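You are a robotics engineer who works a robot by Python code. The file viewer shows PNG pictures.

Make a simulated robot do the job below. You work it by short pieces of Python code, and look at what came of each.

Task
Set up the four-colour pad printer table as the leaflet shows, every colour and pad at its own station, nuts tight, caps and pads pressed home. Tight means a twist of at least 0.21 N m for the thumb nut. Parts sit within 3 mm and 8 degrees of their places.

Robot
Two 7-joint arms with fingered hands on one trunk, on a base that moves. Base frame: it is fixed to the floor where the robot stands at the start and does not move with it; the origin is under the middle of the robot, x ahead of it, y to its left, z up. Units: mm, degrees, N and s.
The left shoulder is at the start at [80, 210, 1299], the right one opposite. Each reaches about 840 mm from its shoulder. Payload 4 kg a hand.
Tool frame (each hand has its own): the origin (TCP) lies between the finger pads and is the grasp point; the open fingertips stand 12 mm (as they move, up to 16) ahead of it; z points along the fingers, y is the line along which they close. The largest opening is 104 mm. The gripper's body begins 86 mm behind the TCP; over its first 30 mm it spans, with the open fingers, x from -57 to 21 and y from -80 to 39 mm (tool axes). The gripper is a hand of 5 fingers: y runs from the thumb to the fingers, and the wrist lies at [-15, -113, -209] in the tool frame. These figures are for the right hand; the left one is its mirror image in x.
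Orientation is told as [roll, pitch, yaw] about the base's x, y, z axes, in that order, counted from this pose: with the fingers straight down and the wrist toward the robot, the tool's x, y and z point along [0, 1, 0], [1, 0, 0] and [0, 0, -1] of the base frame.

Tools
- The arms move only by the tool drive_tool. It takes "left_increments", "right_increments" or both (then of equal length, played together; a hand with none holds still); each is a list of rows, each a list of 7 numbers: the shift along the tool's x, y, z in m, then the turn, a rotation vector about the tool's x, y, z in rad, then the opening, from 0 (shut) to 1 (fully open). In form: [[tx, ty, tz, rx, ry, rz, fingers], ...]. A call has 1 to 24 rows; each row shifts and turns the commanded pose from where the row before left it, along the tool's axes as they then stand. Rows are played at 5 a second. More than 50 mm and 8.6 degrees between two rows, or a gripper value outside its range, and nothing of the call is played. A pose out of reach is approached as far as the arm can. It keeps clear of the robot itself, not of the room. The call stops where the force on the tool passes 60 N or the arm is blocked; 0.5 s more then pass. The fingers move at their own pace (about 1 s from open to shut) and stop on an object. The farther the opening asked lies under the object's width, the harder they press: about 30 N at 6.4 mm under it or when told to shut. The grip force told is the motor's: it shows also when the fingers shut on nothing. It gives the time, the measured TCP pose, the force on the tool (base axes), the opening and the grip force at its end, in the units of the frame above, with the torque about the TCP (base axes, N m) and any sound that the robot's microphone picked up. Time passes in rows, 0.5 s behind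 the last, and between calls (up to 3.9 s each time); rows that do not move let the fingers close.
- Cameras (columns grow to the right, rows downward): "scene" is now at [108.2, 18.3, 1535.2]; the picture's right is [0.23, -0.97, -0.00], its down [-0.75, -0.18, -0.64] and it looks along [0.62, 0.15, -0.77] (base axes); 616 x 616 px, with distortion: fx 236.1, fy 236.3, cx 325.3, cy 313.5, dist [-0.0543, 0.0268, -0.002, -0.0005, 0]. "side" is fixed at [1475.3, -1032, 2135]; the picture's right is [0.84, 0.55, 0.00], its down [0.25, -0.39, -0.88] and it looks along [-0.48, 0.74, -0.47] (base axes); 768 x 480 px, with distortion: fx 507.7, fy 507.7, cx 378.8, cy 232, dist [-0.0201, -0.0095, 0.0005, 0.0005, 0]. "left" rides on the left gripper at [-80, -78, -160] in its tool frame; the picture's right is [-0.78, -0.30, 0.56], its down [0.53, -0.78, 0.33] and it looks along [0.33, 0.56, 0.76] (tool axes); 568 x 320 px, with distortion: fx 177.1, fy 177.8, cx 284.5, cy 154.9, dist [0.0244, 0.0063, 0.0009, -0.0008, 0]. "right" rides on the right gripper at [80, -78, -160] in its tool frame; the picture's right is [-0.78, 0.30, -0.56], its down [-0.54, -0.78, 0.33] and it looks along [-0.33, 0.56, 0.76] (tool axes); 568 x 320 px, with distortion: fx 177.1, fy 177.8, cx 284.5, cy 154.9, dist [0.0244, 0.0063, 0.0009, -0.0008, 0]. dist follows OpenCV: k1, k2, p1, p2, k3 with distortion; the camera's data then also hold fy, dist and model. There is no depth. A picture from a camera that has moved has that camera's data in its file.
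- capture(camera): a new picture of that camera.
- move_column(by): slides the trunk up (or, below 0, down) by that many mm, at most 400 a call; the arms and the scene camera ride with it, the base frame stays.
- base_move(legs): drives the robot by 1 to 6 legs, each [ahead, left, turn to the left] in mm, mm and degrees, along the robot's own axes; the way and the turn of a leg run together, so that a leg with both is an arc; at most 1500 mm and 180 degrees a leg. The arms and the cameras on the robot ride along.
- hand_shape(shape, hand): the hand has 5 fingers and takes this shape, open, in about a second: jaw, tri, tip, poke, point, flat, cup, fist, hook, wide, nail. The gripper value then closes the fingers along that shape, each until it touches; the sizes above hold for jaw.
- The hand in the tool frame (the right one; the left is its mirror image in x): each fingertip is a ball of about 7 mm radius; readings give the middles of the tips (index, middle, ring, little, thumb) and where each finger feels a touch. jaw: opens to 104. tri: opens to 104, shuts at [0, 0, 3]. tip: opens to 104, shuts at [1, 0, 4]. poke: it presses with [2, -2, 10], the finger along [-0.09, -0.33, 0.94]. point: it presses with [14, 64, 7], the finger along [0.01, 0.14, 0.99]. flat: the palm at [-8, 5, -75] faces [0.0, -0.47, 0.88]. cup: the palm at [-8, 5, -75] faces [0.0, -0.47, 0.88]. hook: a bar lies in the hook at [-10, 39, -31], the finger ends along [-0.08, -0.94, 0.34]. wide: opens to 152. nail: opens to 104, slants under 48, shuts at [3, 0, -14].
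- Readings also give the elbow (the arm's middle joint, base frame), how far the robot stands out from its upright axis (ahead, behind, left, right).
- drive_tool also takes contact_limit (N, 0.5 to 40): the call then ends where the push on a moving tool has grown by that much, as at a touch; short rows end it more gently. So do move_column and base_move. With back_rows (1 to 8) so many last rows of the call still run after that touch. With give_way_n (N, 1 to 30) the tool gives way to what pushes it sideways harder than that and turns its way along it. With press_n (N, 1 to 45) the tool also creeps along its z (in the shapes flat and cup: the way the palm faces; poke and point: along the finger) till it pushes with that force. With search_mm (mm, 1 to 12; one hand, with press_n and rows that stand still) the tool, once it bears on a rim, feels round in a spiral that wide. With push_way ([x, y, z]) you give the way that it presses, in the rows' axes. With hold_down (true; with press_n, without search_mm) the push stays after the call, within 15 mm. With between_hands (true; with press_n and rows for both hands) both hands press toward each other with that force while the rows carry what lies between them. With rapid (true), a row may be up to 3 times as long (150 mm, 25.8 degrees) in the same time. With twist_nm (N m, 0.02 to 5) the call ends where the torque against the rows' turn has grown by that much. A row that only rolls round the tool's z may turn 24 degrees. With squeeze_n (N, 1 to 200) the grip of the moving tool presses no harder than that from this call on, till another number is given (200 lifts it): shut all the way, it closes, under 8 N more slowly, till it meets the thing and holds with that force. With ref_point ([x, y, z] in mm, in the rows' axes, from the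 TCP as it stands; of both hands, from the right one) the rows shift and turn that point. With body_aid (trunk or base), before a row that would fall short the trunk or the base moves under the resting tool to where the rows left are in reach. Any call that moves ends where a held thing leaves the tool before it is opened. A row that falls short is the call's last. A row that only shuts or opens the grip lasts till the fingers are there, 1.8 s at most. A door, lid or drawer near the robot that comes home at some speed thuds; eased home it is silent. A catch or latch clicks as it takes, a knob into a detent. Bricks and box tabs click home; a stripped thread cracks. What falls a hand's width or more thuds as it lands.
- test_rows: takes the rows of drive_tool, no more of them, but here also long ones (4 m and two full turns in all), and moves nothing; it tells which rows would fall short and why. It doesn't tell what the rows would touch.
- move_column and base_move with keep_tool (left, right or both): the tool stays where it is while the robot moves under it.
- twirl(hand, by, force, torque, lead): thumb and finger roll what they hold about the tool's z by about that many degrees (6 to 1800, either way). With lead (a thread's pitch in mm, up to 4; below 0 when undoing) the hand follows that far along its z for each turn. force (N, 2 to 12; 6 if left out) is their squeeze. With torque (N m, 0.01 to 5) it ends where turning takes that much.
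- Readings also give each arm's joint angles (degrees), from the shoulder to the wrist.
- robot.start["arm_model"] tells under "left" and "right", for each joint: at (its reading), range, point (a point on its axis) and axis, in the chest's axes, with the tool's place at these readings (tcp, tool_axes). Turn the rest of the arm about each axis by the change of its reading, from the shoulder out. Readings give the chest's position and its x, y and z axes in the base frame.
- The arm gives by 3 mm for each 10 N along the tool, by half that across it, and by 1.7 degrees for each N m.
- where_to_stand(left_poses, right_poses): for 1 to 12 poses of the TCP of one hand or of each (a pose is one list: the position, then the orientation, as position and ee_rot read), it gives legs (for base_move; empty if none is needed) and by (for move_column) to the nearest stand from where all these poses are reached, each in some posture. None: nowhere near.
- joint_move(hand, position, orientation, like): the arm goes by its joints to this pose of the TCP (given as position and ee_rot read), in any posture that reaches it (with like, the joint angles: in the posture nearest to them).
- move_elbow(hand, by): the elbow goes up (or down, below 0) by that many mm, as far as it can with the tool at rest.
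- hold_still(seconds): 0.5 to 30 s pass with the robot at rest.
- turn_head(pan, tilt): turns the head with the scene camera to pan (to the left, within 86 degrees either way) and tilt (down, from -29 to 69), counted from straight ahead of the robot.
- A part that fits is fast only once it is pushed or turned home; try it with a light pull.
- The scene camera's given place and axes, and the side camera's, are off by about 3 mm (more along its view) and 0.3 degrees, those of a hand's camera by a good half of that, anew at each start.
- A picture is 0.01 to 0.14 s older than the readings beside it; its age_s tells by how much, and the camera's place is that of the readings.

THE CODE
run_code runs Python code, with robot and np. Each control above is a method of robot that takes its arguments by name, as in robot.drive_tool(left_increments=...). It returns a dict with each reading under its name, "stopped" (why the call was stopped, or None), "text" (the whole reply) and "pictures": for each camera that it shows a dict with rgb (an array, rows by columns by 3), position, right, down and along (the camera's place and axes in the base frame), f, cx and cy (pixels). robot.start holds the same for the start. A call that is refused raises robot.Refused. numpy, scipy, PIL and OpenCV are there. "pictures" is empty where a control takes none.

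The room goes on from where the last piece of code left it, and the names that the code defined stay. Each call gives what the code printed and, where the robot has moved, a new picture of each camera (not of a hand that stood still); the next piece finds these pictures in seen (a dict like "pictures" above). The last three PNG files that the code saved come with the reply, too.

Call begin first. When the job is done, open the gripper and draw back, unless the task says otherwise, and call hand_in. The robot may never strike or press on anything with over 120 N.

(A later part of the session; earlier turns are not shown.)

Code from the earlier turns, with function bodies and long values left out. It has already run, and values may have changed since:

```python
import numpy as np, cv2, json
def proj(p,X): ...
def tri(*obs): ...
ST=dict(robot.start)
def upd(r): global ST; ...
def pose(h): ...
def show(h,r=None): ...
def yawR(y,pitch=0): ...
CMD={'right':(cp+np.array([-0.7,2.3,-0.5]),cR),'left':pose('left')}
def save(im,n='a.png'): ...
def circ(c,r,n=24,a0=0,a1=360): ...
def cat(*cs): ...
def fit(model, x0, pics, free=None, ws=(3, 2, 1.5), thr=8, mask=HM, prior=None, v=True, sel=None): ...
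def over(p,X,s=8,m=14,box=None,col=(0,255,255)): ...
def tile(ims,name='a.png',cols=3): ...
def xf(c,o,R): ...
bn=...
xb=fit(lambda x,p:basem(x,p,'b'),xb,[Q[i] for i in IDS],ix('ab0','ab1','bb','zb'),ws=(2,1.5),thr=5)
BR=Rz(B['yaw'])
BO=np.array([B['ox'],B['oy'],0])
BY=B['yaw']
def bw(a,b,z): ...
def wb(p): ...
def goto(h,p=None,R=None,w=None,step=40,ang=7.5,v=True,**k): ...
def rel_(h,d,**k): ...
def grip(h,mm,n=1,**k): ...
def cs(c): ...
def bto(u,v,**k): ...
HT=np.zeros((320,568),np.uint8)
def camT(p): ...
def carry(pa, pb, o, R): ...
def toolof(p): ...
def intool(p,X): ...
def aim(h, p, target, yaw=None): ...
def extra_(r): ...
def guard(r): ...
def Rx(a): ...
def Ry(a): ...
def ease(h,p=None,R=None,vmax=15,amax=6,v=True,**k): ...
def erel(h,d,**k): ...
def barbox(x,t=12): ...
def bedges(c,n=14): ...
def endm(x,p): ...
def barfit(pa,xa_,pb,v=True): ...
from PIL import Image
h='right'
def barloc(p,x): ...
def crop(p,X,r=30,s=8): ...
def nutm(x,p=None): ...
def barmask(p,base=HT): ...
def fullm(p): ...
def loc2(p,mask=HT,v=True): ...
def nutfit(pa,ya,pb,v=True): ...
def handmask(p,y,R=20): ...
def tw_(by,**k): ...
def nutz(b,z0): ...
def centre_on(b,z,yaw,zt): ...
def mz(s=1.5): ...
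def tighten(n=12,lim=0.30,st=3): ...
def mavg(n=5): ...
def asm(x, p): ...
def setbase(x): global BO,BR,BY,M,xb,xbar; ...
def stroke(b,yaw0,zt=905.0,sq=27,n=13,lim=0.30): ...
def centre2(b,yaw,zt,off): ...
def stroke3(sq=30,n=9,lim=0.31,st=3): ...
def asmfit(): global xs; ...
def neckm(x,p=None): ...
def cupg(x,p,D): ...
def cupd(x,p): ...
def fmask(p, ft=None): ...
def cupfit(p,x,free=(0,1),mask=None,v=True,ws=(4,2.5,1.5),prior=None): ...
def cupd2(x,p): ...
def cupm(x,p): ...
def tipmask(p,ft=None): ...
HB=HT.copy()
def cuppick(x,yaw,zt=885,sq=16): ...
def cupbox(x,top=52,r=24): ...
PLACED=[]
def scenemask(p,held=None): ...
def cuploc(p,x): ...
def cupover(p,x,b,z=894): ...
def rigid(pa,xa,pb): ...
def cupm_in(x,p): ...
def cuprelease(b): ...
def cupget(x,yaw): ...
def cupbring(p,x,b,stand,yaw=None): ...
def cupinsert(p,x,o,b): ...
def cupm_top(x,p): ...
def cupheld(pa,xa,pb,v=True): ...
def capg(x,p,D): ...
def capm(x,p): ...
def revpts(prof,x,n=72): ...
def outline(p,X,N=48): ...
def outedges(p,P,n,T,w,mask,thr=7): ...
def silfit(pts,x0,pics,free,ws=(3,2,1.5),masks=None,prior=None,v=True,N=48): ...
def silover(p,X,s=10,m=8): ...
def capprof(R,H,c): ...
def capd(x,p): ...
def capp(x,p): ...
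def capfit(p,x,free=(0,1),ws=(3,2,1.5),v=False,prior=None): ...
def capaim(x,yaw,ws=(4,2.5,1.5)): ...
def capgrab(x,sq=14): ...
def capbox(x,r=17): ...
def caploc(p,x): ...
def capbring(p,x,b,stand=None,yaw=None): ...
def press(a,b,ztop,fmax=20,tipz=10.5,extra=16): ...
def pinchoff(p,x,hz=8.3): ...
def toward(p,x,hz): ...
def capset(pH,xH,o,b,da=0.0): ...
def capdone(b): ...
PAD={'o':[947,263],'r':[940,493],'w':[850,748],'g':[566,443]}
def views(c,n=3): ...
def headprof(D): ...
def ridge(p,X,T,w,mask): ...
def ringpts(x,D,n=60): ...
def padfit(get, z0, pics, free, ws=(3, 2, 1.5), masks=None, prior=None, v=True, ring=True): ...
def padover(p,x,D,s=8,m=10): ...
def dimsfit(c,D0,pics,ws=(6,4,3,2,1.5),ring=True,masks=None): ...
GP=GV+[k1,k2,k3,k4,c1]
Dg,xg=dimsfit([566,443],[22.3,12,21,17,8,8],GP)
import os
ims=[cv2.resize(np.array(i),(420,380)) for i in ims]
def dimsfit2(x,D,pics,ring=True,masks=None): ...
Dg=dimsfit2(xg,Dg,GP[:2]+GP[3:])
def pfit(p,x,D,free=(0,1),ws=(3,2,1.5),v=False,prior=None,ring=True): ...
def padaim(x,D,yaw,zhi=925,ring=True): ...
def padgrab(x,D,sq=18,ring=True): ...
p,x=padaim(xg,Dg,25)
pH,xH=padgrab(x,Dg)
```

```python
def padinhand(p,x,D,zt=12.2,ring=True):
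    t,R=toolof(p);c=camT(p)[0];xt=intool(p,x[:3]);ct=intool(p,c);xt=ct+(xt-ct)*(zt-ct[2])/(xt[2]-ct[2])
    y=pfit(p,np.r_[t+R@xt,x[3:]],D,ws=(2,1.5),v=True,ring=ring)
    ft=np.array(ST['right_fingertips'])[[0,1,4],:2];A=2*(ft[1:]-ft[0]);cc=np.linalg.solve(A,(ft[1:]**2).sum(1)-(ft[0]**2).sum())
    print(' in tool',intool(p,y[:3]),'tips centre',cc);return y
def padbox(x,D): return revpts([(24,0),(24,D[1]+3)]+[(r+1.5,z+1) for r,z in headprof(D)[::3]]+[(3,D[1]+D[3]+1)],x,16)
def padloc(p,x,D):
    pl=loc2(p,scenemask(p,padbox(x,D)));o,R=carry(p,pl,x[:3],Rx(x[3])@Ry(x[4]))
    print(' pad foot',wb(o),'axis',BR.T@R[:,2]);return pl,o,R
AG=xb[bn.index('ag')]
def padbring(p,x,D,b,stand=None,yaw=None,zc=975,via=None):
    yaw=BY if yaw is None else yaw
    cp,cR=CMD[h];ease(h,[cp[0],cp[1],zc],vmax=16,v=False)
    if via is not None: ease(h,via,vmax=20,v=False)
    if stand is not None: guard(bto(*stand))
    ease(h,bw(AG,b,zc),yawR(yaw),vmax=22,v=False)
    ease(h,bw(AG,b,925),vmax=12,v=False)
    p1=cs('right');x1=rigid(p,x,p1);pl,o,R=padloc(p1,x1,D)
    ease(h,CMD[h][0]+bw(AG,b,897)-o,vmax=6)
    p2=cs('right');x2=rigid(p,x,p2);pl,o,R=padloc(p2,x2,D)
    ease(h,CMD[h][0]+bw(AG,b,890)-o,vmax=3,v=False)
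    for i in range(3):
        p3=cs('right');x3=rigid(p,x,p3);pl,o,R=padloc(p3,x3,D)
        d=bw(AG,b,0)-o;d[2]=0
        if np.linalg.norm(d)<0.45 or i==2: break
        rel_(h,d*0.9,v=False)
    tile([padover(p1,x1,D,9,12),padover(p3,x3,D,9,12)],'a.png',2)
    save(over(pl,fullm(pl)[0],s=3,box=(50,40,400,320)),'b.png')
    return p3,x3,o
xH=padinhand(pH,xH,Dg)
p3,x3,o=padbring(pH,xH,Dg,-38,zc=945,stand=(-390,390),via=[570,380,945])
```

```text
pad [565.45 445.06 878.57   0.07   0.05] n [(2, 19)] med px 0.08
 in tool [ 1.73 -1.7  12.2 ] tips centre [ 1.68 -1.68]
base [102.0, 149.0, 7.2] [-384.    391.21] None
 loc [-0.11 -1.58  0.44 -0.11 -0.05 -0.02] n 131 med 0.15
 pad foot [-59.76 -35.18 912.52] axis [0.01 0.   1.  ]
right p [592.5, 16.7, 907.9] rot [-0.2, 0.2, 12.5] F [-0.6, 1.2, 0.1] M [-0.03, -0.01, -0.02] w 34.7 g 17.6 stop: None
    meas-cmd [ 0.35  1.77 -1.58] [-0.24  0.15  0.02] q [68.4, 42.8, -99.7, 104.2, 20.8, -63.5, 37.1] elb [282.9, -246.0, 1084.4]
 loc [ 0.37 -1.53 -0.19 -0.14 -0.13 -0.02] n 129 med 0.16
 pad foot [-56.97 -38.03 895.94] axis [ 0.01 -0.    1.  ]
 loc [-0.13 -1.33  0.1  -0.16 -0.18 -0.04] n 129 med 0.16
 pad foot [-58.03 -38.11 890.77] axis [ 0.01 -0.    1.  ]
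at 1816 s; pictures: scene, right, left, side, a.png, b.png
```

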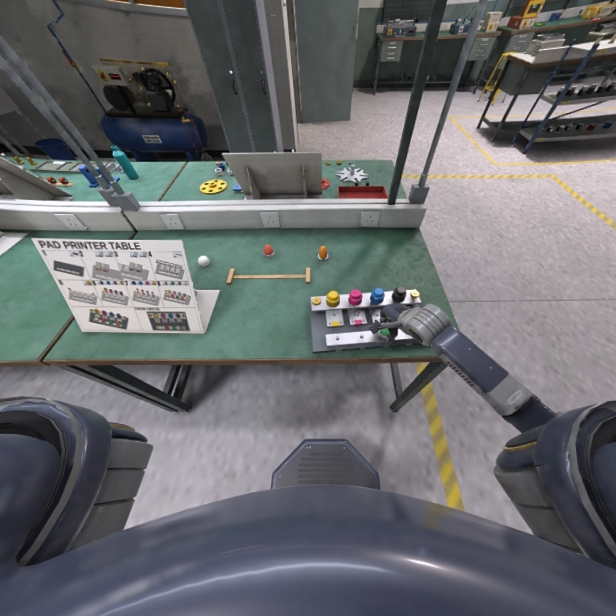

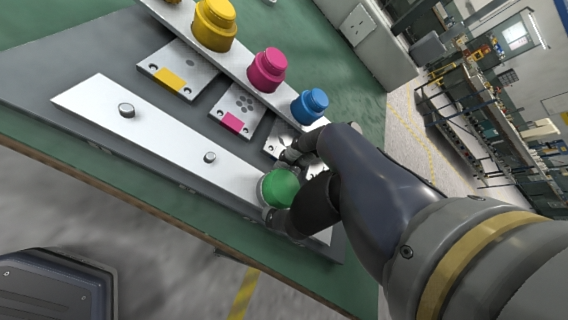

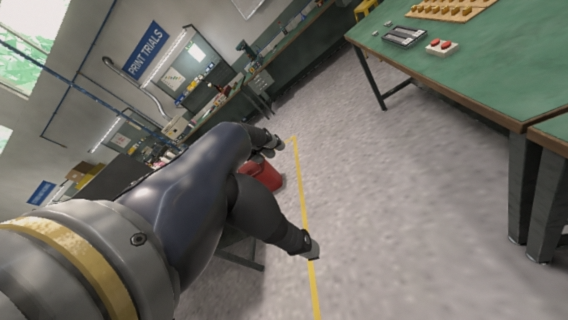

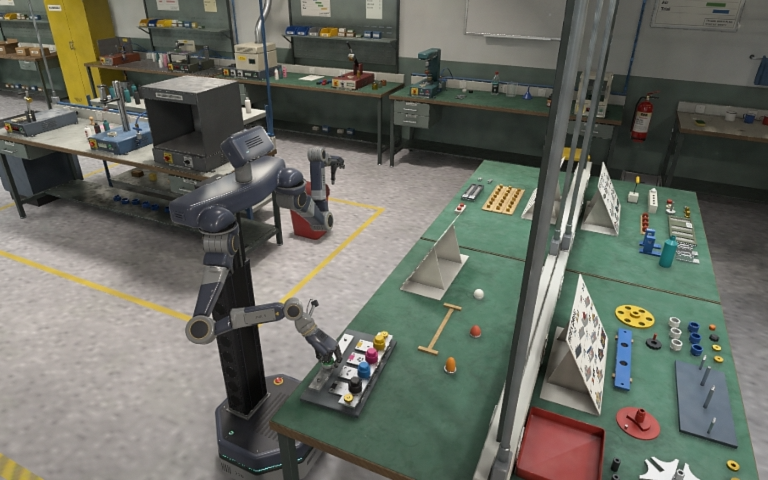

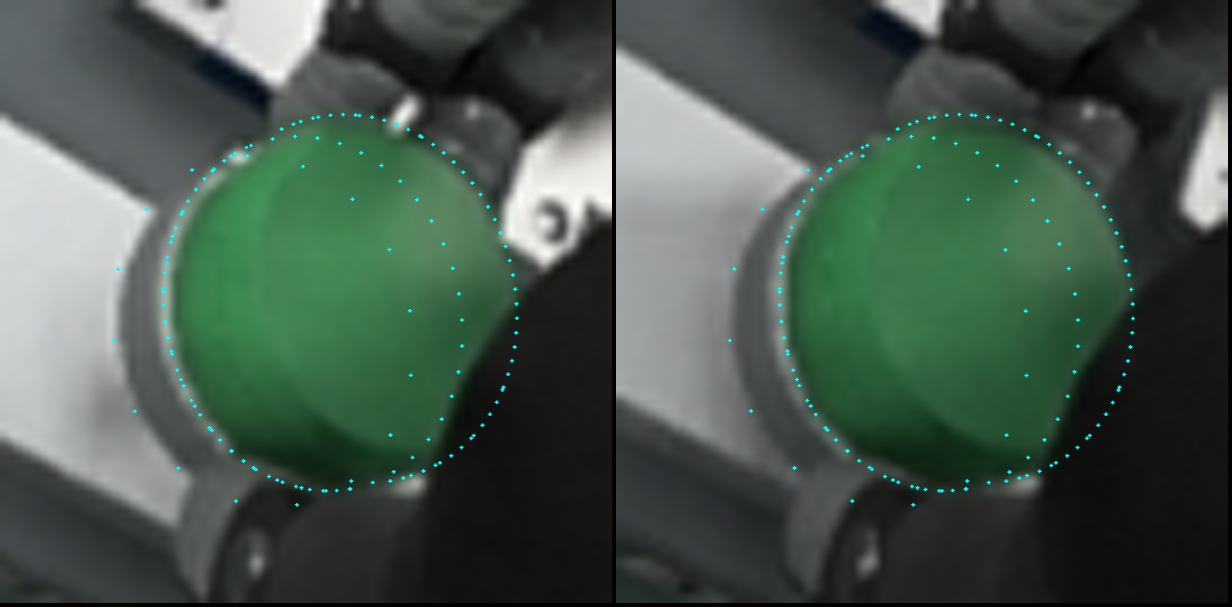

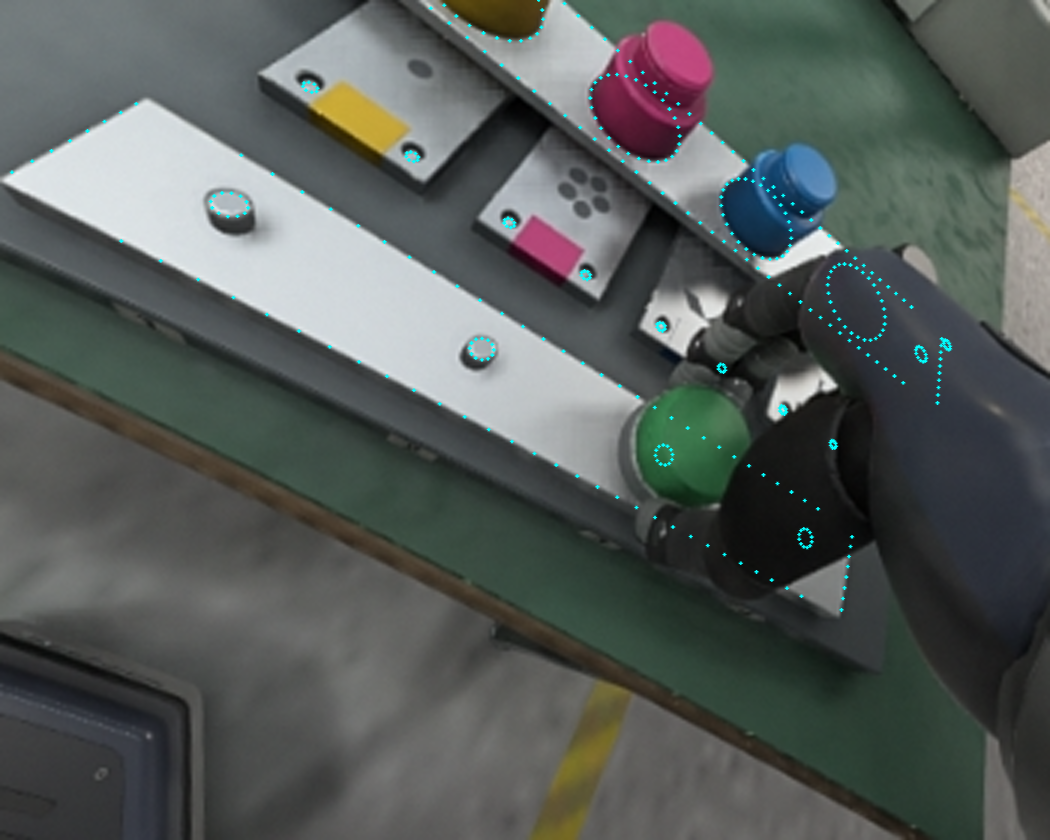

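```python
def padset(pH,xH,D,o,lim=4):
    r=rel_(h,[0,0,875-o[2]],step=0.9,contact_limit=lim);snap_='snap' in r['text']
    p4=cs('right');x4=rigid(pH,xH,p4);pl,o,R=padloc(p4,x4,D)
    r=upd(robot.hold_still(seconds=0.6));print(r['right_mean force'],r.get('right_touch'),extra_(r));snap_|='snap' in r['text']
    save(padover(p4,x4,D,10,20),'a.png')
    return snap_,o
sn,o=padset(pH,xH,Dg,o);print(sn)
```

```text
>> ['heard: snap']
right p [590.5, 15.6, 891.1] rot [-0.2, 0.2, 12.5] F [2.4, 0.7, 0.8] M [0.01, -0.07, 0.0] w 34.3 g 18.3 stop: stopped in row 17 (right hand): the force on the tool changed by as much as was asked; the commanded pose now lies on the row's line, as far along as the tool got
    meas-cmd [-0.52  0.89  0.  ] [-0.24  0.15  0.02] q [69.8, 41.2, -101.8, 102.3, 18.9, -60.9, 36.9] elb [277.6, -239.8, 1078.0]
 loc [ 0.45 -1.63  0.39 -0.03 -0.11  0.01] n 124 med 0.15
 pad foot [-58.44 -37.98 879.34] axis [ 0.01 -0.    1.  ]
[0.24, 0.64, 1.08] [[6.8, 18.4, 4.4], [-5.7, 19.1, 2.6], None, None, [-0.5, -22.2, 2.8]] []
True
at 1823 s; pictures: scene, right, side, a.png
```

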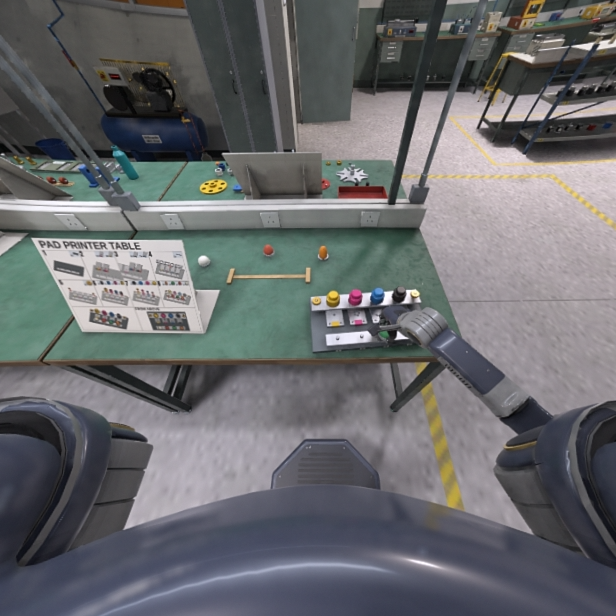

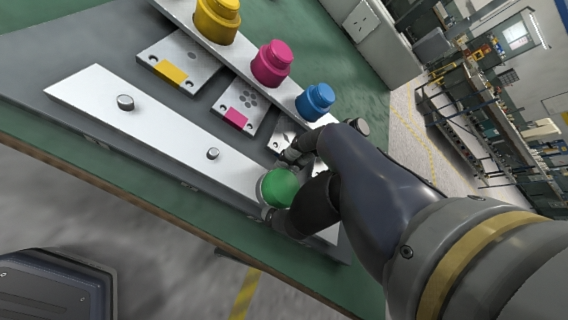

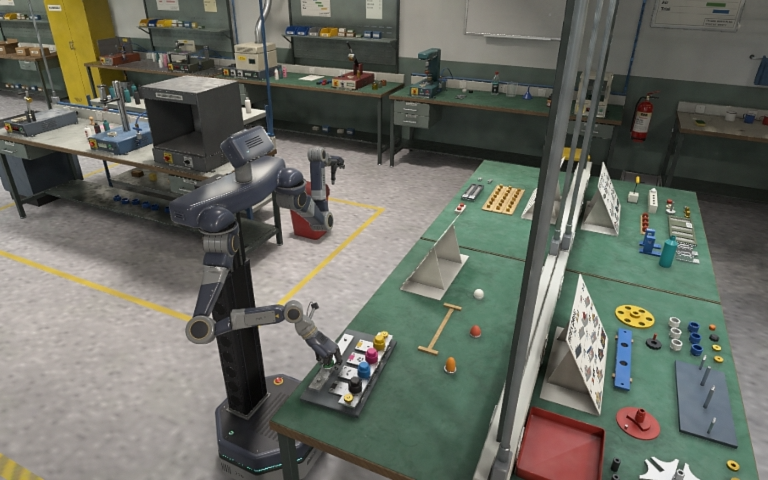

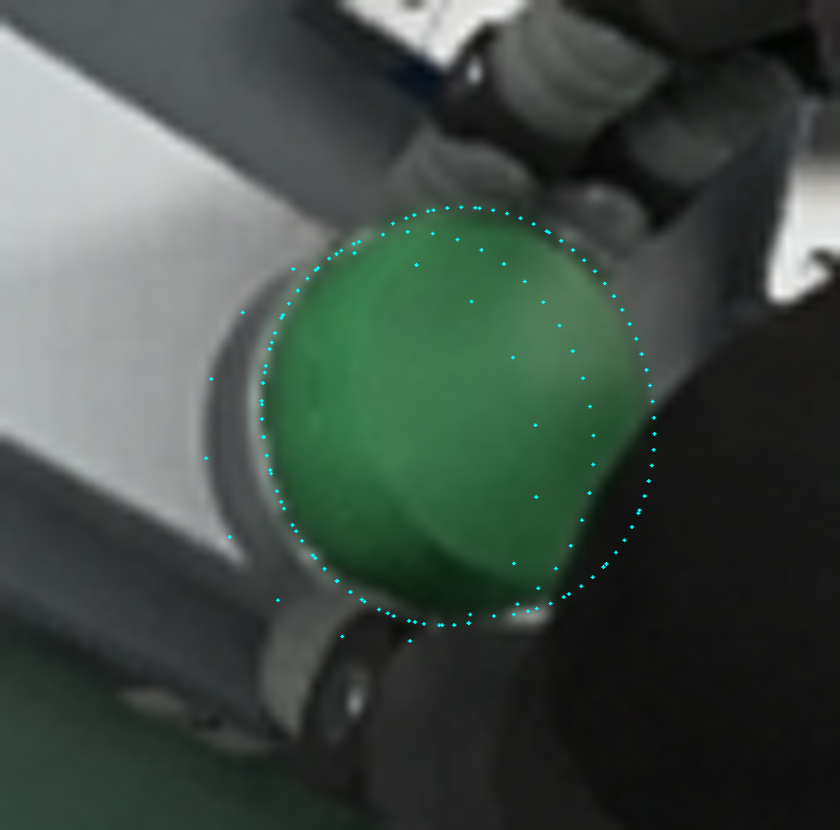

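```python
def paddone(b,D,top=True):
    r=rel_(h,[0,0,-3],step=1,v=False);print('push',r['right_force'],r['right_position'],extra_(r))
    r=rel_(h,[0,0,2.5],step=1.5,v=False)
    grip(h,60,n=3)
    ztop=878+D[1]+D[3]
    goto(h,np.r_[CMD[h][0][:2],ztop+30],step=9,v=False)
    PLACED.append((padbox(np.r_[bw(AG,b,878),0,0],D)-BO)@BR)
    if top:
        grip(h,3,n=2,squeeze_n=8)
        press(AG,b,ztop,fmax=15,tipz=11.5)
        grip(h,64)
    p=cs('right');return loc2(p,scenemask(p))
pl=paddone(-38,Dg)
x=pfit(pl,np.r_[bw(AG,-38,878),0,0],Dg,free=(0,1,2),prior=[.4,.4,3,1,1],v=True);print(wb(x[:3]))
save(padover(pl,x,Dg,10,20),'a.png')
```

```text
push [0.1, 1.4, 5.9] [590.5, 15.6, 890.6] []
 touch at 920.8 [0.5, 0.1, 2.8] [None, [-3.8, 4.8, 11.9], None, None, None]
  z 920.7 F [0.5, -0.4, 3.7] tips [8.8, 8.6, 4.3] [-8.0, 7.5, 4.2] [-1.2, -10.0, 2.6]
  z 920.3 F [-0.1, -0.5, 6.9] tips [8.8, 8.6, 4.3] [-9.0, 8.1, 3.5] [-1.2, -10.0, 2.6]
  z 919.4 F [1.4, -0.1, 13.6] tips [9.5, 8.0, 4.2] [-9.0, 8.1, 3.5] [-1.2, -10.0, 2.6]
  z 919.2 F [0.2, -1.0, 14.0] tips [8.7, 6.2, 3.1] [-8.8, 6.5, 2.8] [-0.4, -6.8, 2.2]
  z 919.0 F [1.7, -0.3, 17.0] tips [8.3, 6.7, 3.2] [-8.8, 6.5, 2.8] [-0.4, -6.8, 2.2]
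right p [587.8, 17.4, 920.7] rot [-0.3, 0.3, 12.5] F [1.4, -0.8, 1.0] M [0.01, 0.01, 0.0] w 2.7 g 0.0 stop: stopped in row 5 (right hand): the held thing left the tool; the commanded pose is now the measured one
Traceback (most recent call last):
  File "code17", line 25, in rel_
    def rel_(h,d,**k): return goto(h,CMD[h][0]+np.array(d,float),**k)
                              ~~~~^^^^^^^^^^^^^^^^^^^^^^^^^^^^^^^^^^^
  File "code17", line 24, in goto
    return path(h,[(p0 if p is None else p,Ra if R is None else R,w)],step,ang,v,**k)
  File "code17", line 18, in path
    r=drive(h,rows[i:i+24],**k)
  File "code40", line 11, in drive
    if r['stopped'] and not('changed by as much' in r['stopped'] or 'twist_nm' in k or 'search_mm' in k): show(h,r);raise Exception('STOP: '+r['stopped'])
                                                                                                                    ^^^^^^^^^^^^^^^^^^^^^^^^^^^^^^^^^^^^^^
Exception: STOP: stopped in row 5 (right hand): the held thing left the tool; the commanded pose is now the measured one
at 1843 s; pictures: scene, right, side
```

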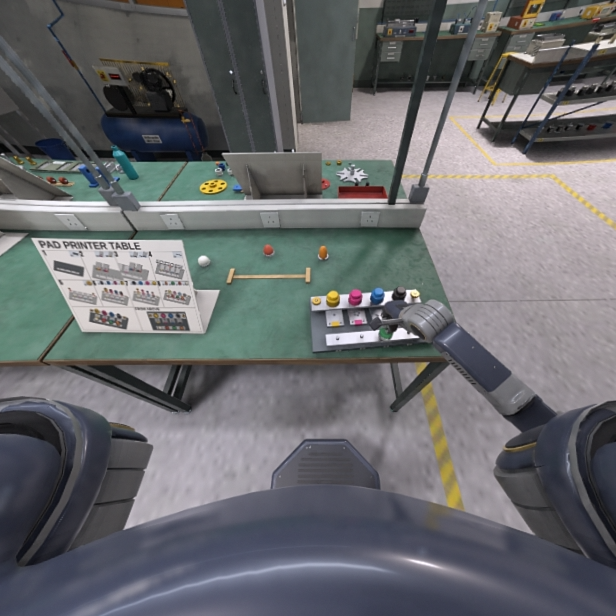

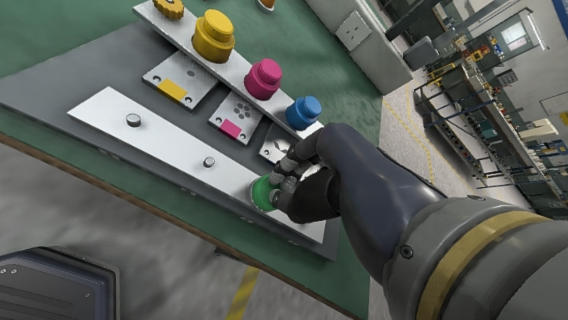

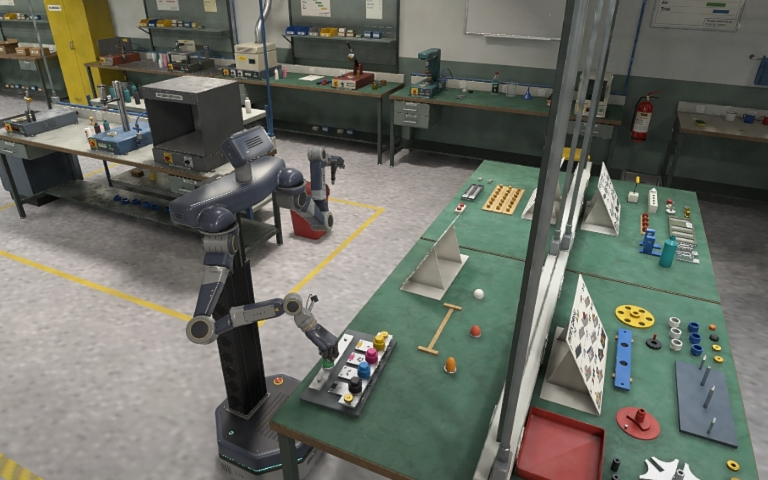

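```python
CMD[h]=(pose(h)[0],yawR(BY))
rel_(h,[0,0,30],step=8,v=False);grip(h,64)
p=cs('right');pl=loc2(p,scenemask(p))
goto(h,bw(-120,-60,950),yawR(BY+10),v=False);p=cs('right');pl2=loc2(p,scenemask(p))
goto(h,bw(-10,-90,975),yawR(BY),v=False);p=cs('right');pl3=loc2(p,scenemask(p))
x=padfit(lambda z,j:(z,Dg),np.r_[bw(AG,-38,878),0,0],[pl,pl2,pl3],(0,1,2),masks=[HT]*3);print(wb(x[:3]))
tile([padover(q,x,Dg,9,12) for q in (pl,pl2,pl3)],'a.png',3)
```

```text
loc [ 0.56 -1.52  0.22 -0.16  0.01  0.02] n 142 med 0.16
 loc [-0.58 -0.83  0.14 -0.15 -0.1   0.04] n 111 med 0.15
 loc [-0.04 -1.61  0.12 -0.12  0.1  -0.  ] n 182 med 0.12
 pad [589.73  17.4  878.13   0.     0.  ] n [(21, 11), (14, 14), (24, 12)] med px 0.21
[-58.33 -37.88 878.13]
at 1850 s; pictures: scene, right, side, a.png
```

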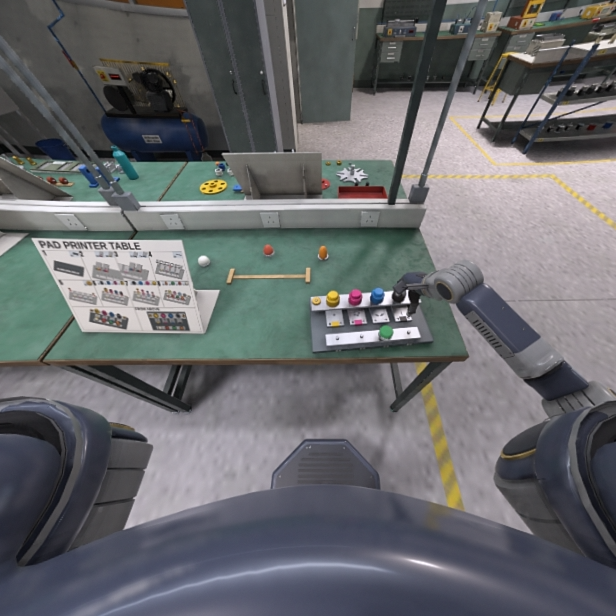

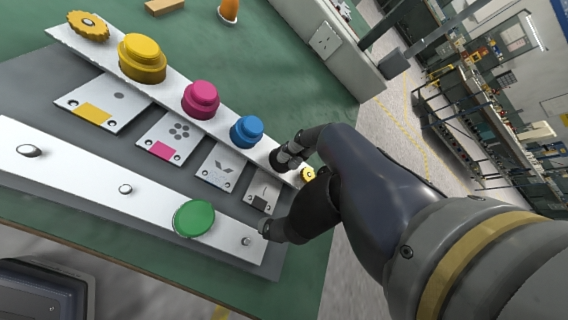

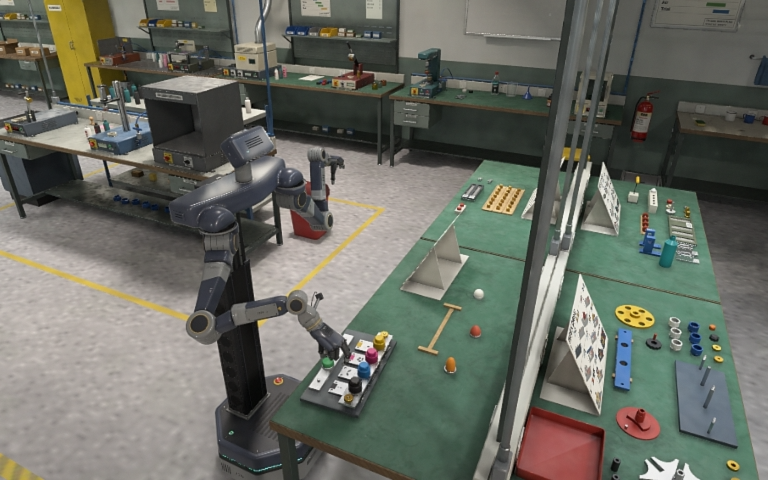

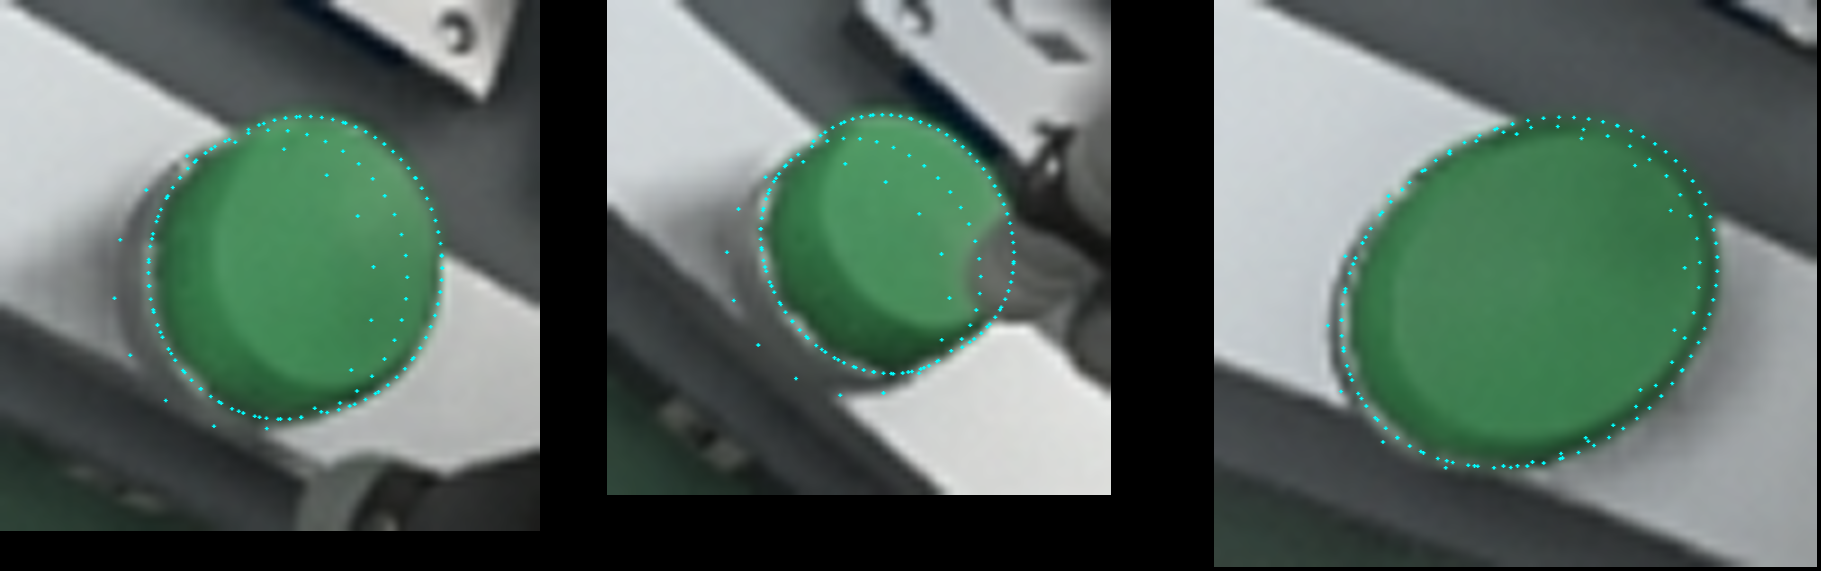

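```python
def small(ims,w=400,hh=360): return [cv2.resize(np.array(i),(w,hh)) for i in ims]
vo=[p for a,d,p in views(PAD['o'])][:9]+[views(PAD['o'])[-1][2]]
g=tri(*[(p,proj(p,np.array([[947,263,862.]]))[0]) for p in vo[:2]]) if False else None
Do,xo=dimsfit([947,263],[20.3,12,17.5,48,3,2.5],vo[2:])
Do=dimsfit2(xo,Do,vo[2:])
vr=[p for a,d,p in views(PAD['r'])][3:]
Dr,xr_=dimsfit([940,493],[21.1,12,20.5,36,1.8,1.8],vr)
Dr=dimsfit2(xr_,Dr,vr)
tile(small([padover(p,xo,Do) for p in (vo[2],vo[5],vo[-1])]+[padover(p,xr_,Dr) for p in (vr[0],vr[3],vr[-1])]),'a.png',3)
```

```text
pad [ 19.97  10.38  17.82  48.3    2.11   2.86 948.68 263.27] n [(34, 38), (33, 38), (34, 38), (33, 38), (33, 38), (32, 39), (33, 39), (21, 37)] med px 0.27
 dims [19.89 10.44 17.53 48.18  2.43  2.69] mean [948.68 263.17 850.02] sd [0.23 0.6  0.24]
 pad [ 21.1   11.67  21.68  34.73   1.43   2.08 943.43 495.14] n [(33, 0), (33, 0), (31, 0), (30, 0), (27, 0), (25, 0), (22, 0), (0, 0)] med px 0.32
 dims [21.39 10.93 21.63 35.89  1.57  1.91] mean [943.44 495.33 850.  ] sd [0.77 0.67 0.94]
at 1850 s; pictures: a.png
```

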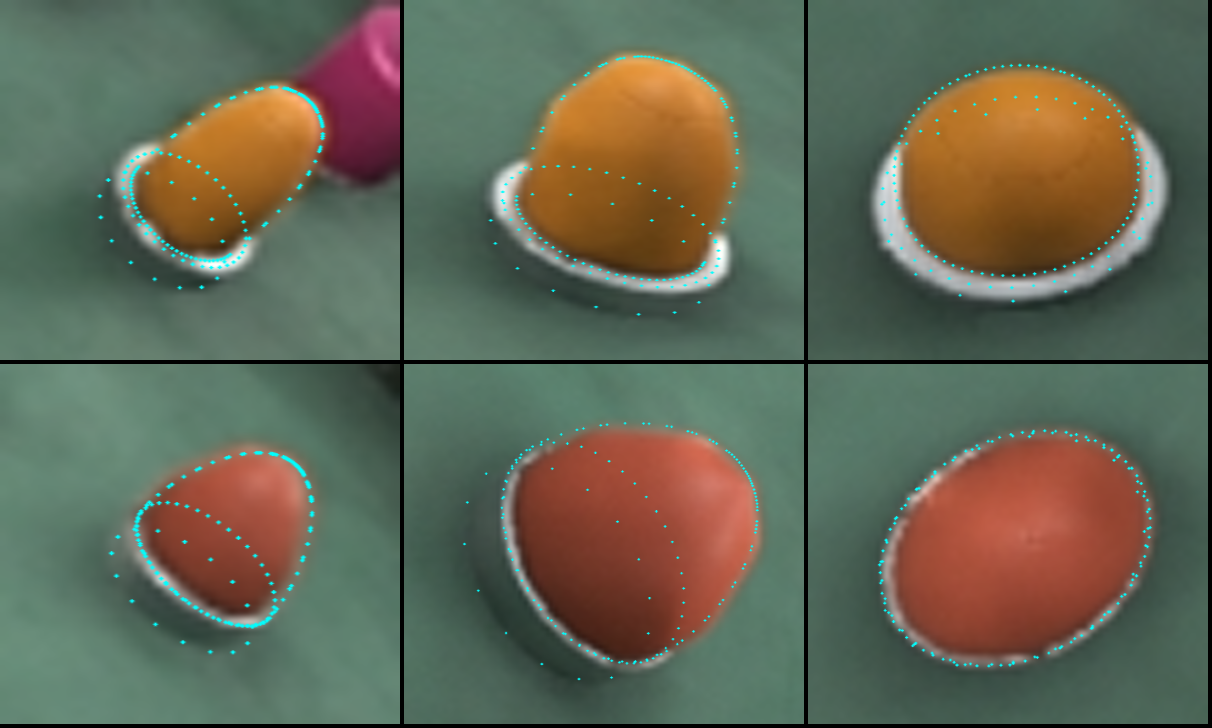

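```python
goto(h,[740,100,1000],yawR(15),w=64/104,v=False)
r=bto(-180,430)
def padaim2(x,D,yaw,zt,w=56):
    goto(h,[x[0],x[1],975],yawR(yaw),w=w/104,v=False)
    goto(h,[x[0],x[1],935],step=15,v=False)
    for z in(900,zt+5,zt):
        p=cs('right');x=pfit(p,x,D,ws=(4,2.5,1.5));print(' pad',x[:2],intool(p,x[:3]))
        pt,Rt=aim(h,p,[x[0],x[1],z],yaw);guard(goto(h,pt+Rt@[0,.5,0],Rt,step=6,contact_limit=4,v=False))
    p=cs('right');x=pfit(p,x,D);print(' pad',x[:2],intool(p,x[:3]),ST['right_position'])
    return p,x
p,x=padaim2(xo,Do,15,874)
save(padover(p,x,Do,8,20),'a.png')
```

```text
base [298.0, 208.4, 7.2] [-182.1   425.58] None
 pad [948.32 262.78] [-0.09 -2.21 87.95]
 pad [948.03 262.95] [ 0.3  -0.67 47.13]
 pad [948.  262.5] [-0.27  1.61 29.95]
 pad [947.17 263.96] [ 0.95 -1.2  22.89] [948.1, 262.4, 874.0]
at 1865 s; pictures: scene, right, left, side, a.png
```

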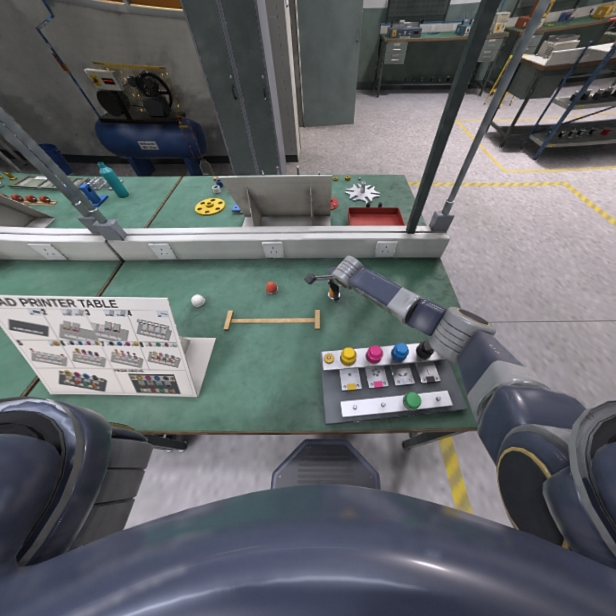

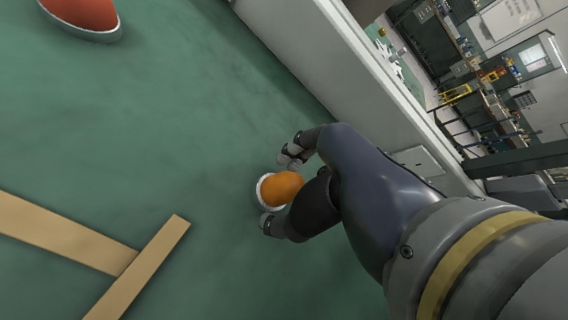

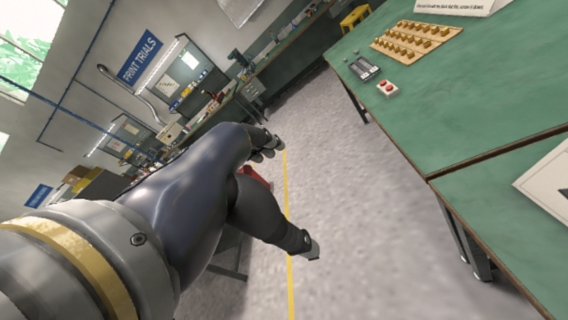

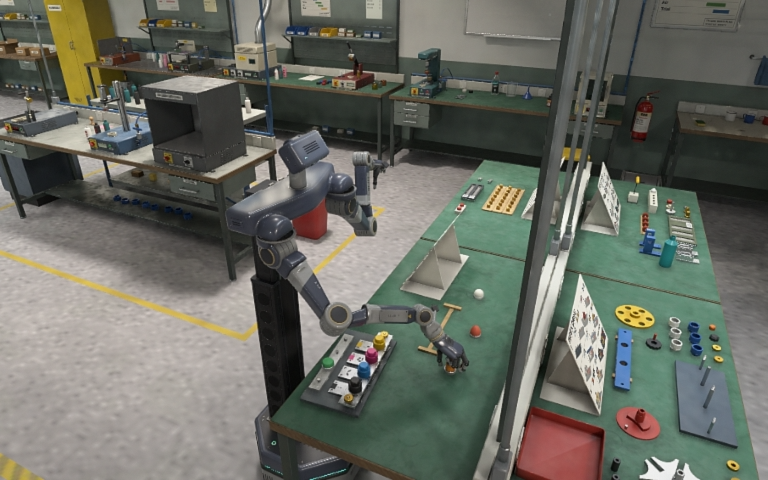

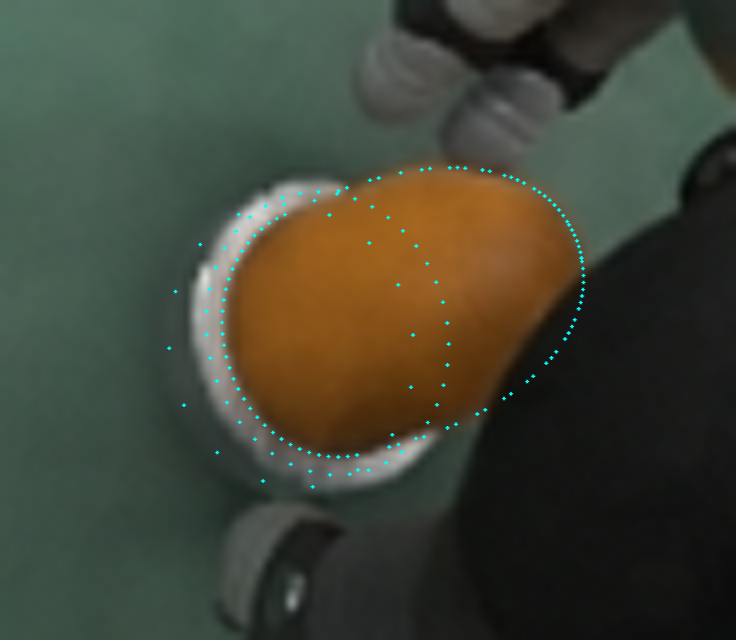

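```python
def rimg(x,p,Ro,ri,Hb,D):
    R=Rx(x[3])@Ry(x[4]);X,T=xf(cat(circ([0,0,Hb],Ro,60),circ([0,0,Hb],ri,40)),np.array(x[:3]),R)
    hh=cv2.convexHull(proj(p,revpts(headprof([D[0],Hb,ri-0.3,*D[3:]]),x,36)).astype(np.float32))
    d=np.array([cv2.pointPolygonTest(hh,(float(a),float(b)),True) for a,b in proj(p,X)])
    return X,T,np.r_[np.ones(60),-np.ones(40)],np.r_[d[:60]<-1.5,d[60:]<0.1]
zz=fit(lambda z,p:rimg([z[3],z[4],850,0,0],p,*z[:3],Do),[22,17.3,11,948.4,263.1],vo[2:]+[p],mask=HB,ws=(2,1.5,1.2))
RO=zz[:3]
def rimm(x,p): return rimg(x,p,*RO,Do)
def ofit(p,x,free=(0,1),v=True,prior=None): return fit(rimm,x,[p],list(free),mask=tipmask(p),ws=(2,1.5),v=v,prior=prior)
x=ofit(p,x);print(intool(p,x[:3]))
r=grip(h,0,n=3,squeeze_n=12);show(h,r);print(r['right_fingertips'],r.get('right_touch'))
pa=cs('right');xa=ofit(pa,x);print(intool(pa,xa[:3]),toolof(pa)[0])
r=erel(h,[0,0,28],vmax=9);print(r['right_fingertips'])
pb=cs('right');xr=rigid(pa,xa,pb);xb_=ofit(pb,xr);print(intool(pb,xb_[:3]))
tile([over(pa,np.r_[rimm(xa,pa)[0],revpts(headprof(Do)[9:10],xa,30)],s=9,m=14),over(pb,np.r_[rimm(xb_,pb)[0],revpts(headprof(Do)[9:10],xb_,30)],s=9,m=14)],'a.png',2)
```

```text
fit [ 21.88  17.76  10.48 948.45 263.3 ] sd [0.06 0.07 0.14 0.11 0.06] n [44, 47, 49, 60, 59, 60, 59, 52, 44] med px 0.27
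 fit [947.44 263.52 850.     0.     0.  ] sd [0.08 0.09] n [49] med px 0.17
[ 0.45 -1.05 22.89]
right p [948.0, 262.7, 874.1] rot [-0.1, 0.0, 15.0] F [-1.5, 0.2, -0.6] M [-0.02, 0.02, -0.03] w 27.0 g 8.5 stop: None
[[9.6, 18.0, 3.3], [-8.4, 18.2, 3.9], [-24.6, -6.7, -63.2], [-36.2, -5.9, -68.9], [0.4, -24.1, 2.1]] [[6.0, 13.7, 3.8], [-6.7, 14.1, 4.1], None, None, [-0.3, -18.9, 2.9]]
 fit [946.63 263.12 850.     0.     0.  ] sd [0.11 0.09] n [37] med px 0.11
[ 0.09 -1.84 22.9 ] [948.48 263.5  872.9 ]
right p [949.9, 263.8, 902.1] rot [-0.1, 0.0, 15.0] F [-0.1, 0.7, -0.9] M [-0.02, 0.0, 0.01] w 26.1 g 12.4 stop: None
    meas-cmd [1.1  0.5  1.13] [-0.1  -0.03  0.15] q [9.1, 59.3, -75.5, 52.5, 32.2, -52.5, 44.0] elb [658.1, -18.7, 1144.0]
[[9.6, 18.0, 3.3], [-8.4, 18.2, 3.9], [-25.0, -3.3, -65.8], [-36.5, -6.0, -71.3], [-0.5, -23.1, 3.8]]
 fit [947.75 263.19 879.08   0.02   0.  ] sd [0.14 0.12] n [37] med px 0.16
[ 0.22 -1.52 22.9 ]
at 1871 s; pictures: scene, right, side, a.png
```

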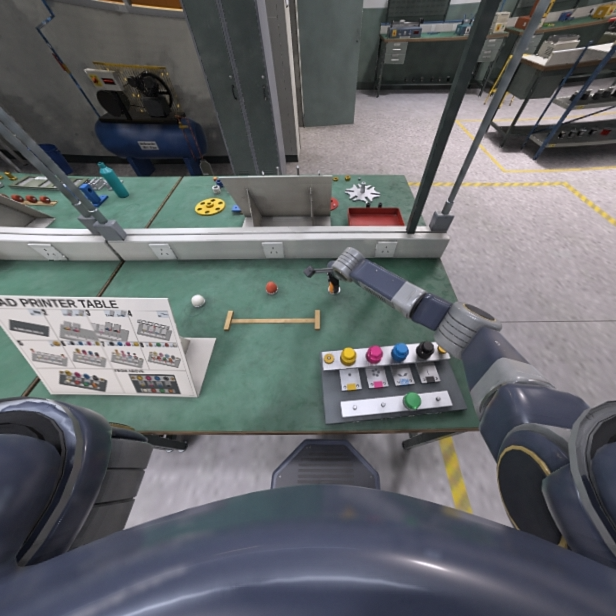

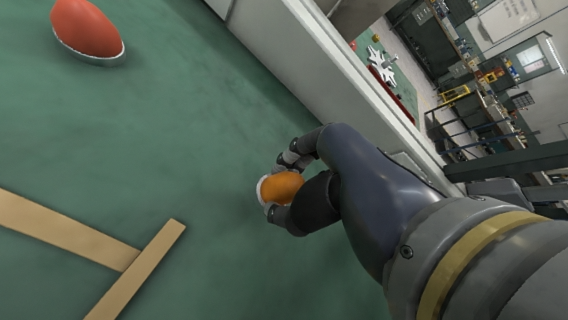

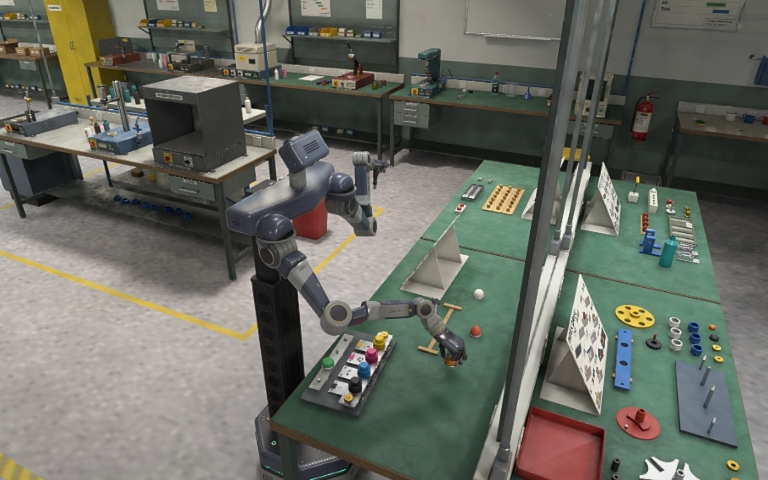

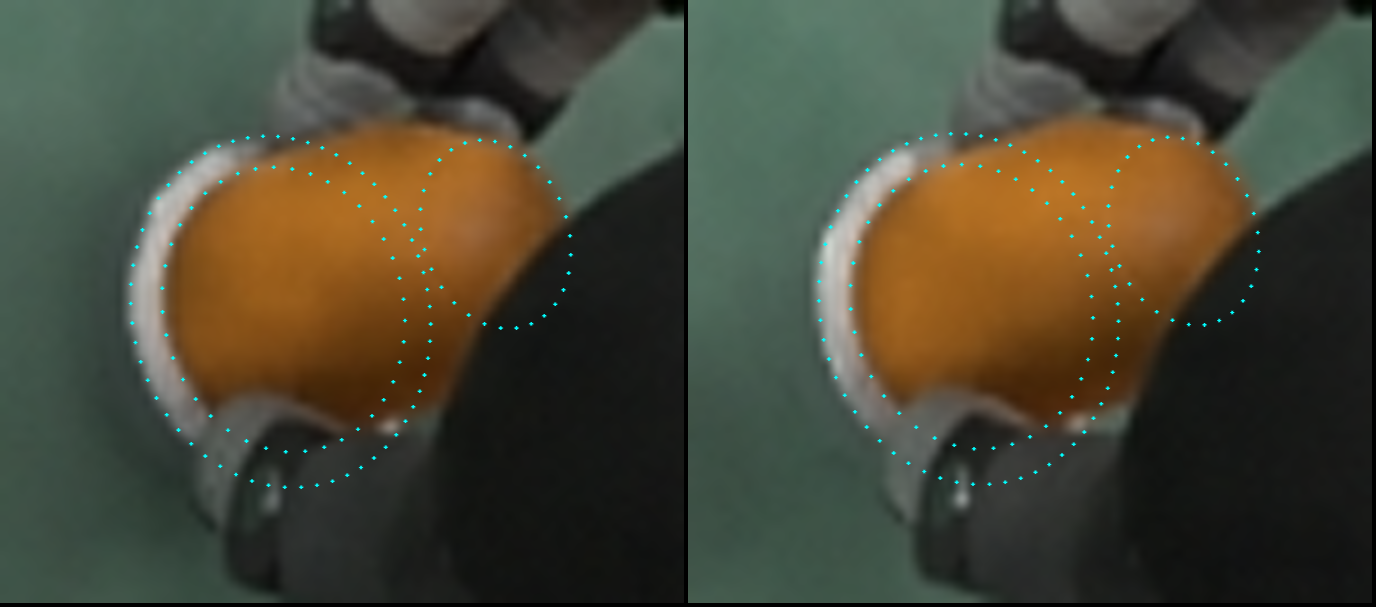

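```python
t,R=toolof(pb);xH=ofit(pb,np.r_[t+R@[0,-1.3,23.4],xb_[3:]]);pH=pb;print(intool(pb,xH[:3]))
cp,cR=CMD[h];ease(h,[cp[0]-20,cp[1],995],vmax=16,v=False)
pm=cs('right');xm_=ofit(pm,rigid(pH,xH,pm));print(intool(pm,xm_[:3]),ST['right_grip_force'],ST['right_width'])
pH,xH=pm,xm_
p3,x3,o=padbring(pH,xH,Do,-114,zc=995,stand=(-390,350))
y=ofit(p3,x3);print(y-x3)
```

```text
fit [947.97 263.07 878.58   0.02   0.  ] sd [0.14 0.12] n [37] med px 0.17
[ 0.05 -1.33 23.4 ]
 fit [927.68 263.41 972.93   0.07  -0.12] sd [0.21 0.17] n [20] med px 0.15
[ 0.76 -1.34 23.4 ] 11.9 26.0
base [103.6, 108.9, 7.1] [-387.43  351.23] None
 loc [-1.12 -0.09  0.83 -0.05  0.   -0.13] n 136 med 0.11
 pad foot [ -58.68 -113.33  901.77] axis [0. 0. 1.]
right p [606.1, -55.4, 922.5] rot [-0.1, 0.3, 12.4] F [0.1, 0.2, -0.4] M [-0.04, -0.01, 0.02] w 24.8 g 12.0 stop: None
    meas-cmd [-0.96  2.    2.27] [-0.16  0.27 -0.08] q [73.6, 44.9, -97.1, 104.7, 27.2, -62.7, 30.0] elb [272.8, -293.3, 1088.5]
 loc [-0.43 -0.68  0.48 -0.04 -0.02 -0.03] n 131 med 0.10
 pad foot [ -57.74 -112.85  897.36] axis [0. 0. 1.]
 loc [-0.03 -1.17  1.41  0.01  0.08 -0.06] n 123 med 0.12
 pad foot [ -58.45 -114.44  890.65] axis [0. 0. 1.]
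 loc [-0.13 -1.36  1.54  0.    0.08 -0.08] n 126 med 0.12
 pad foot [ -58.14 -114.42  890.7 ] axis [0. 0. 1.]
 fit [604.7  -57.96 891.33  -0.07   0.16] sd [0.12 0.15] n [22] med px 0.12
[ 0.18 -0.25  0.    0.    0.  ]
at 1889 s; pictures: scene, right, left, side, a.png, b.png
```

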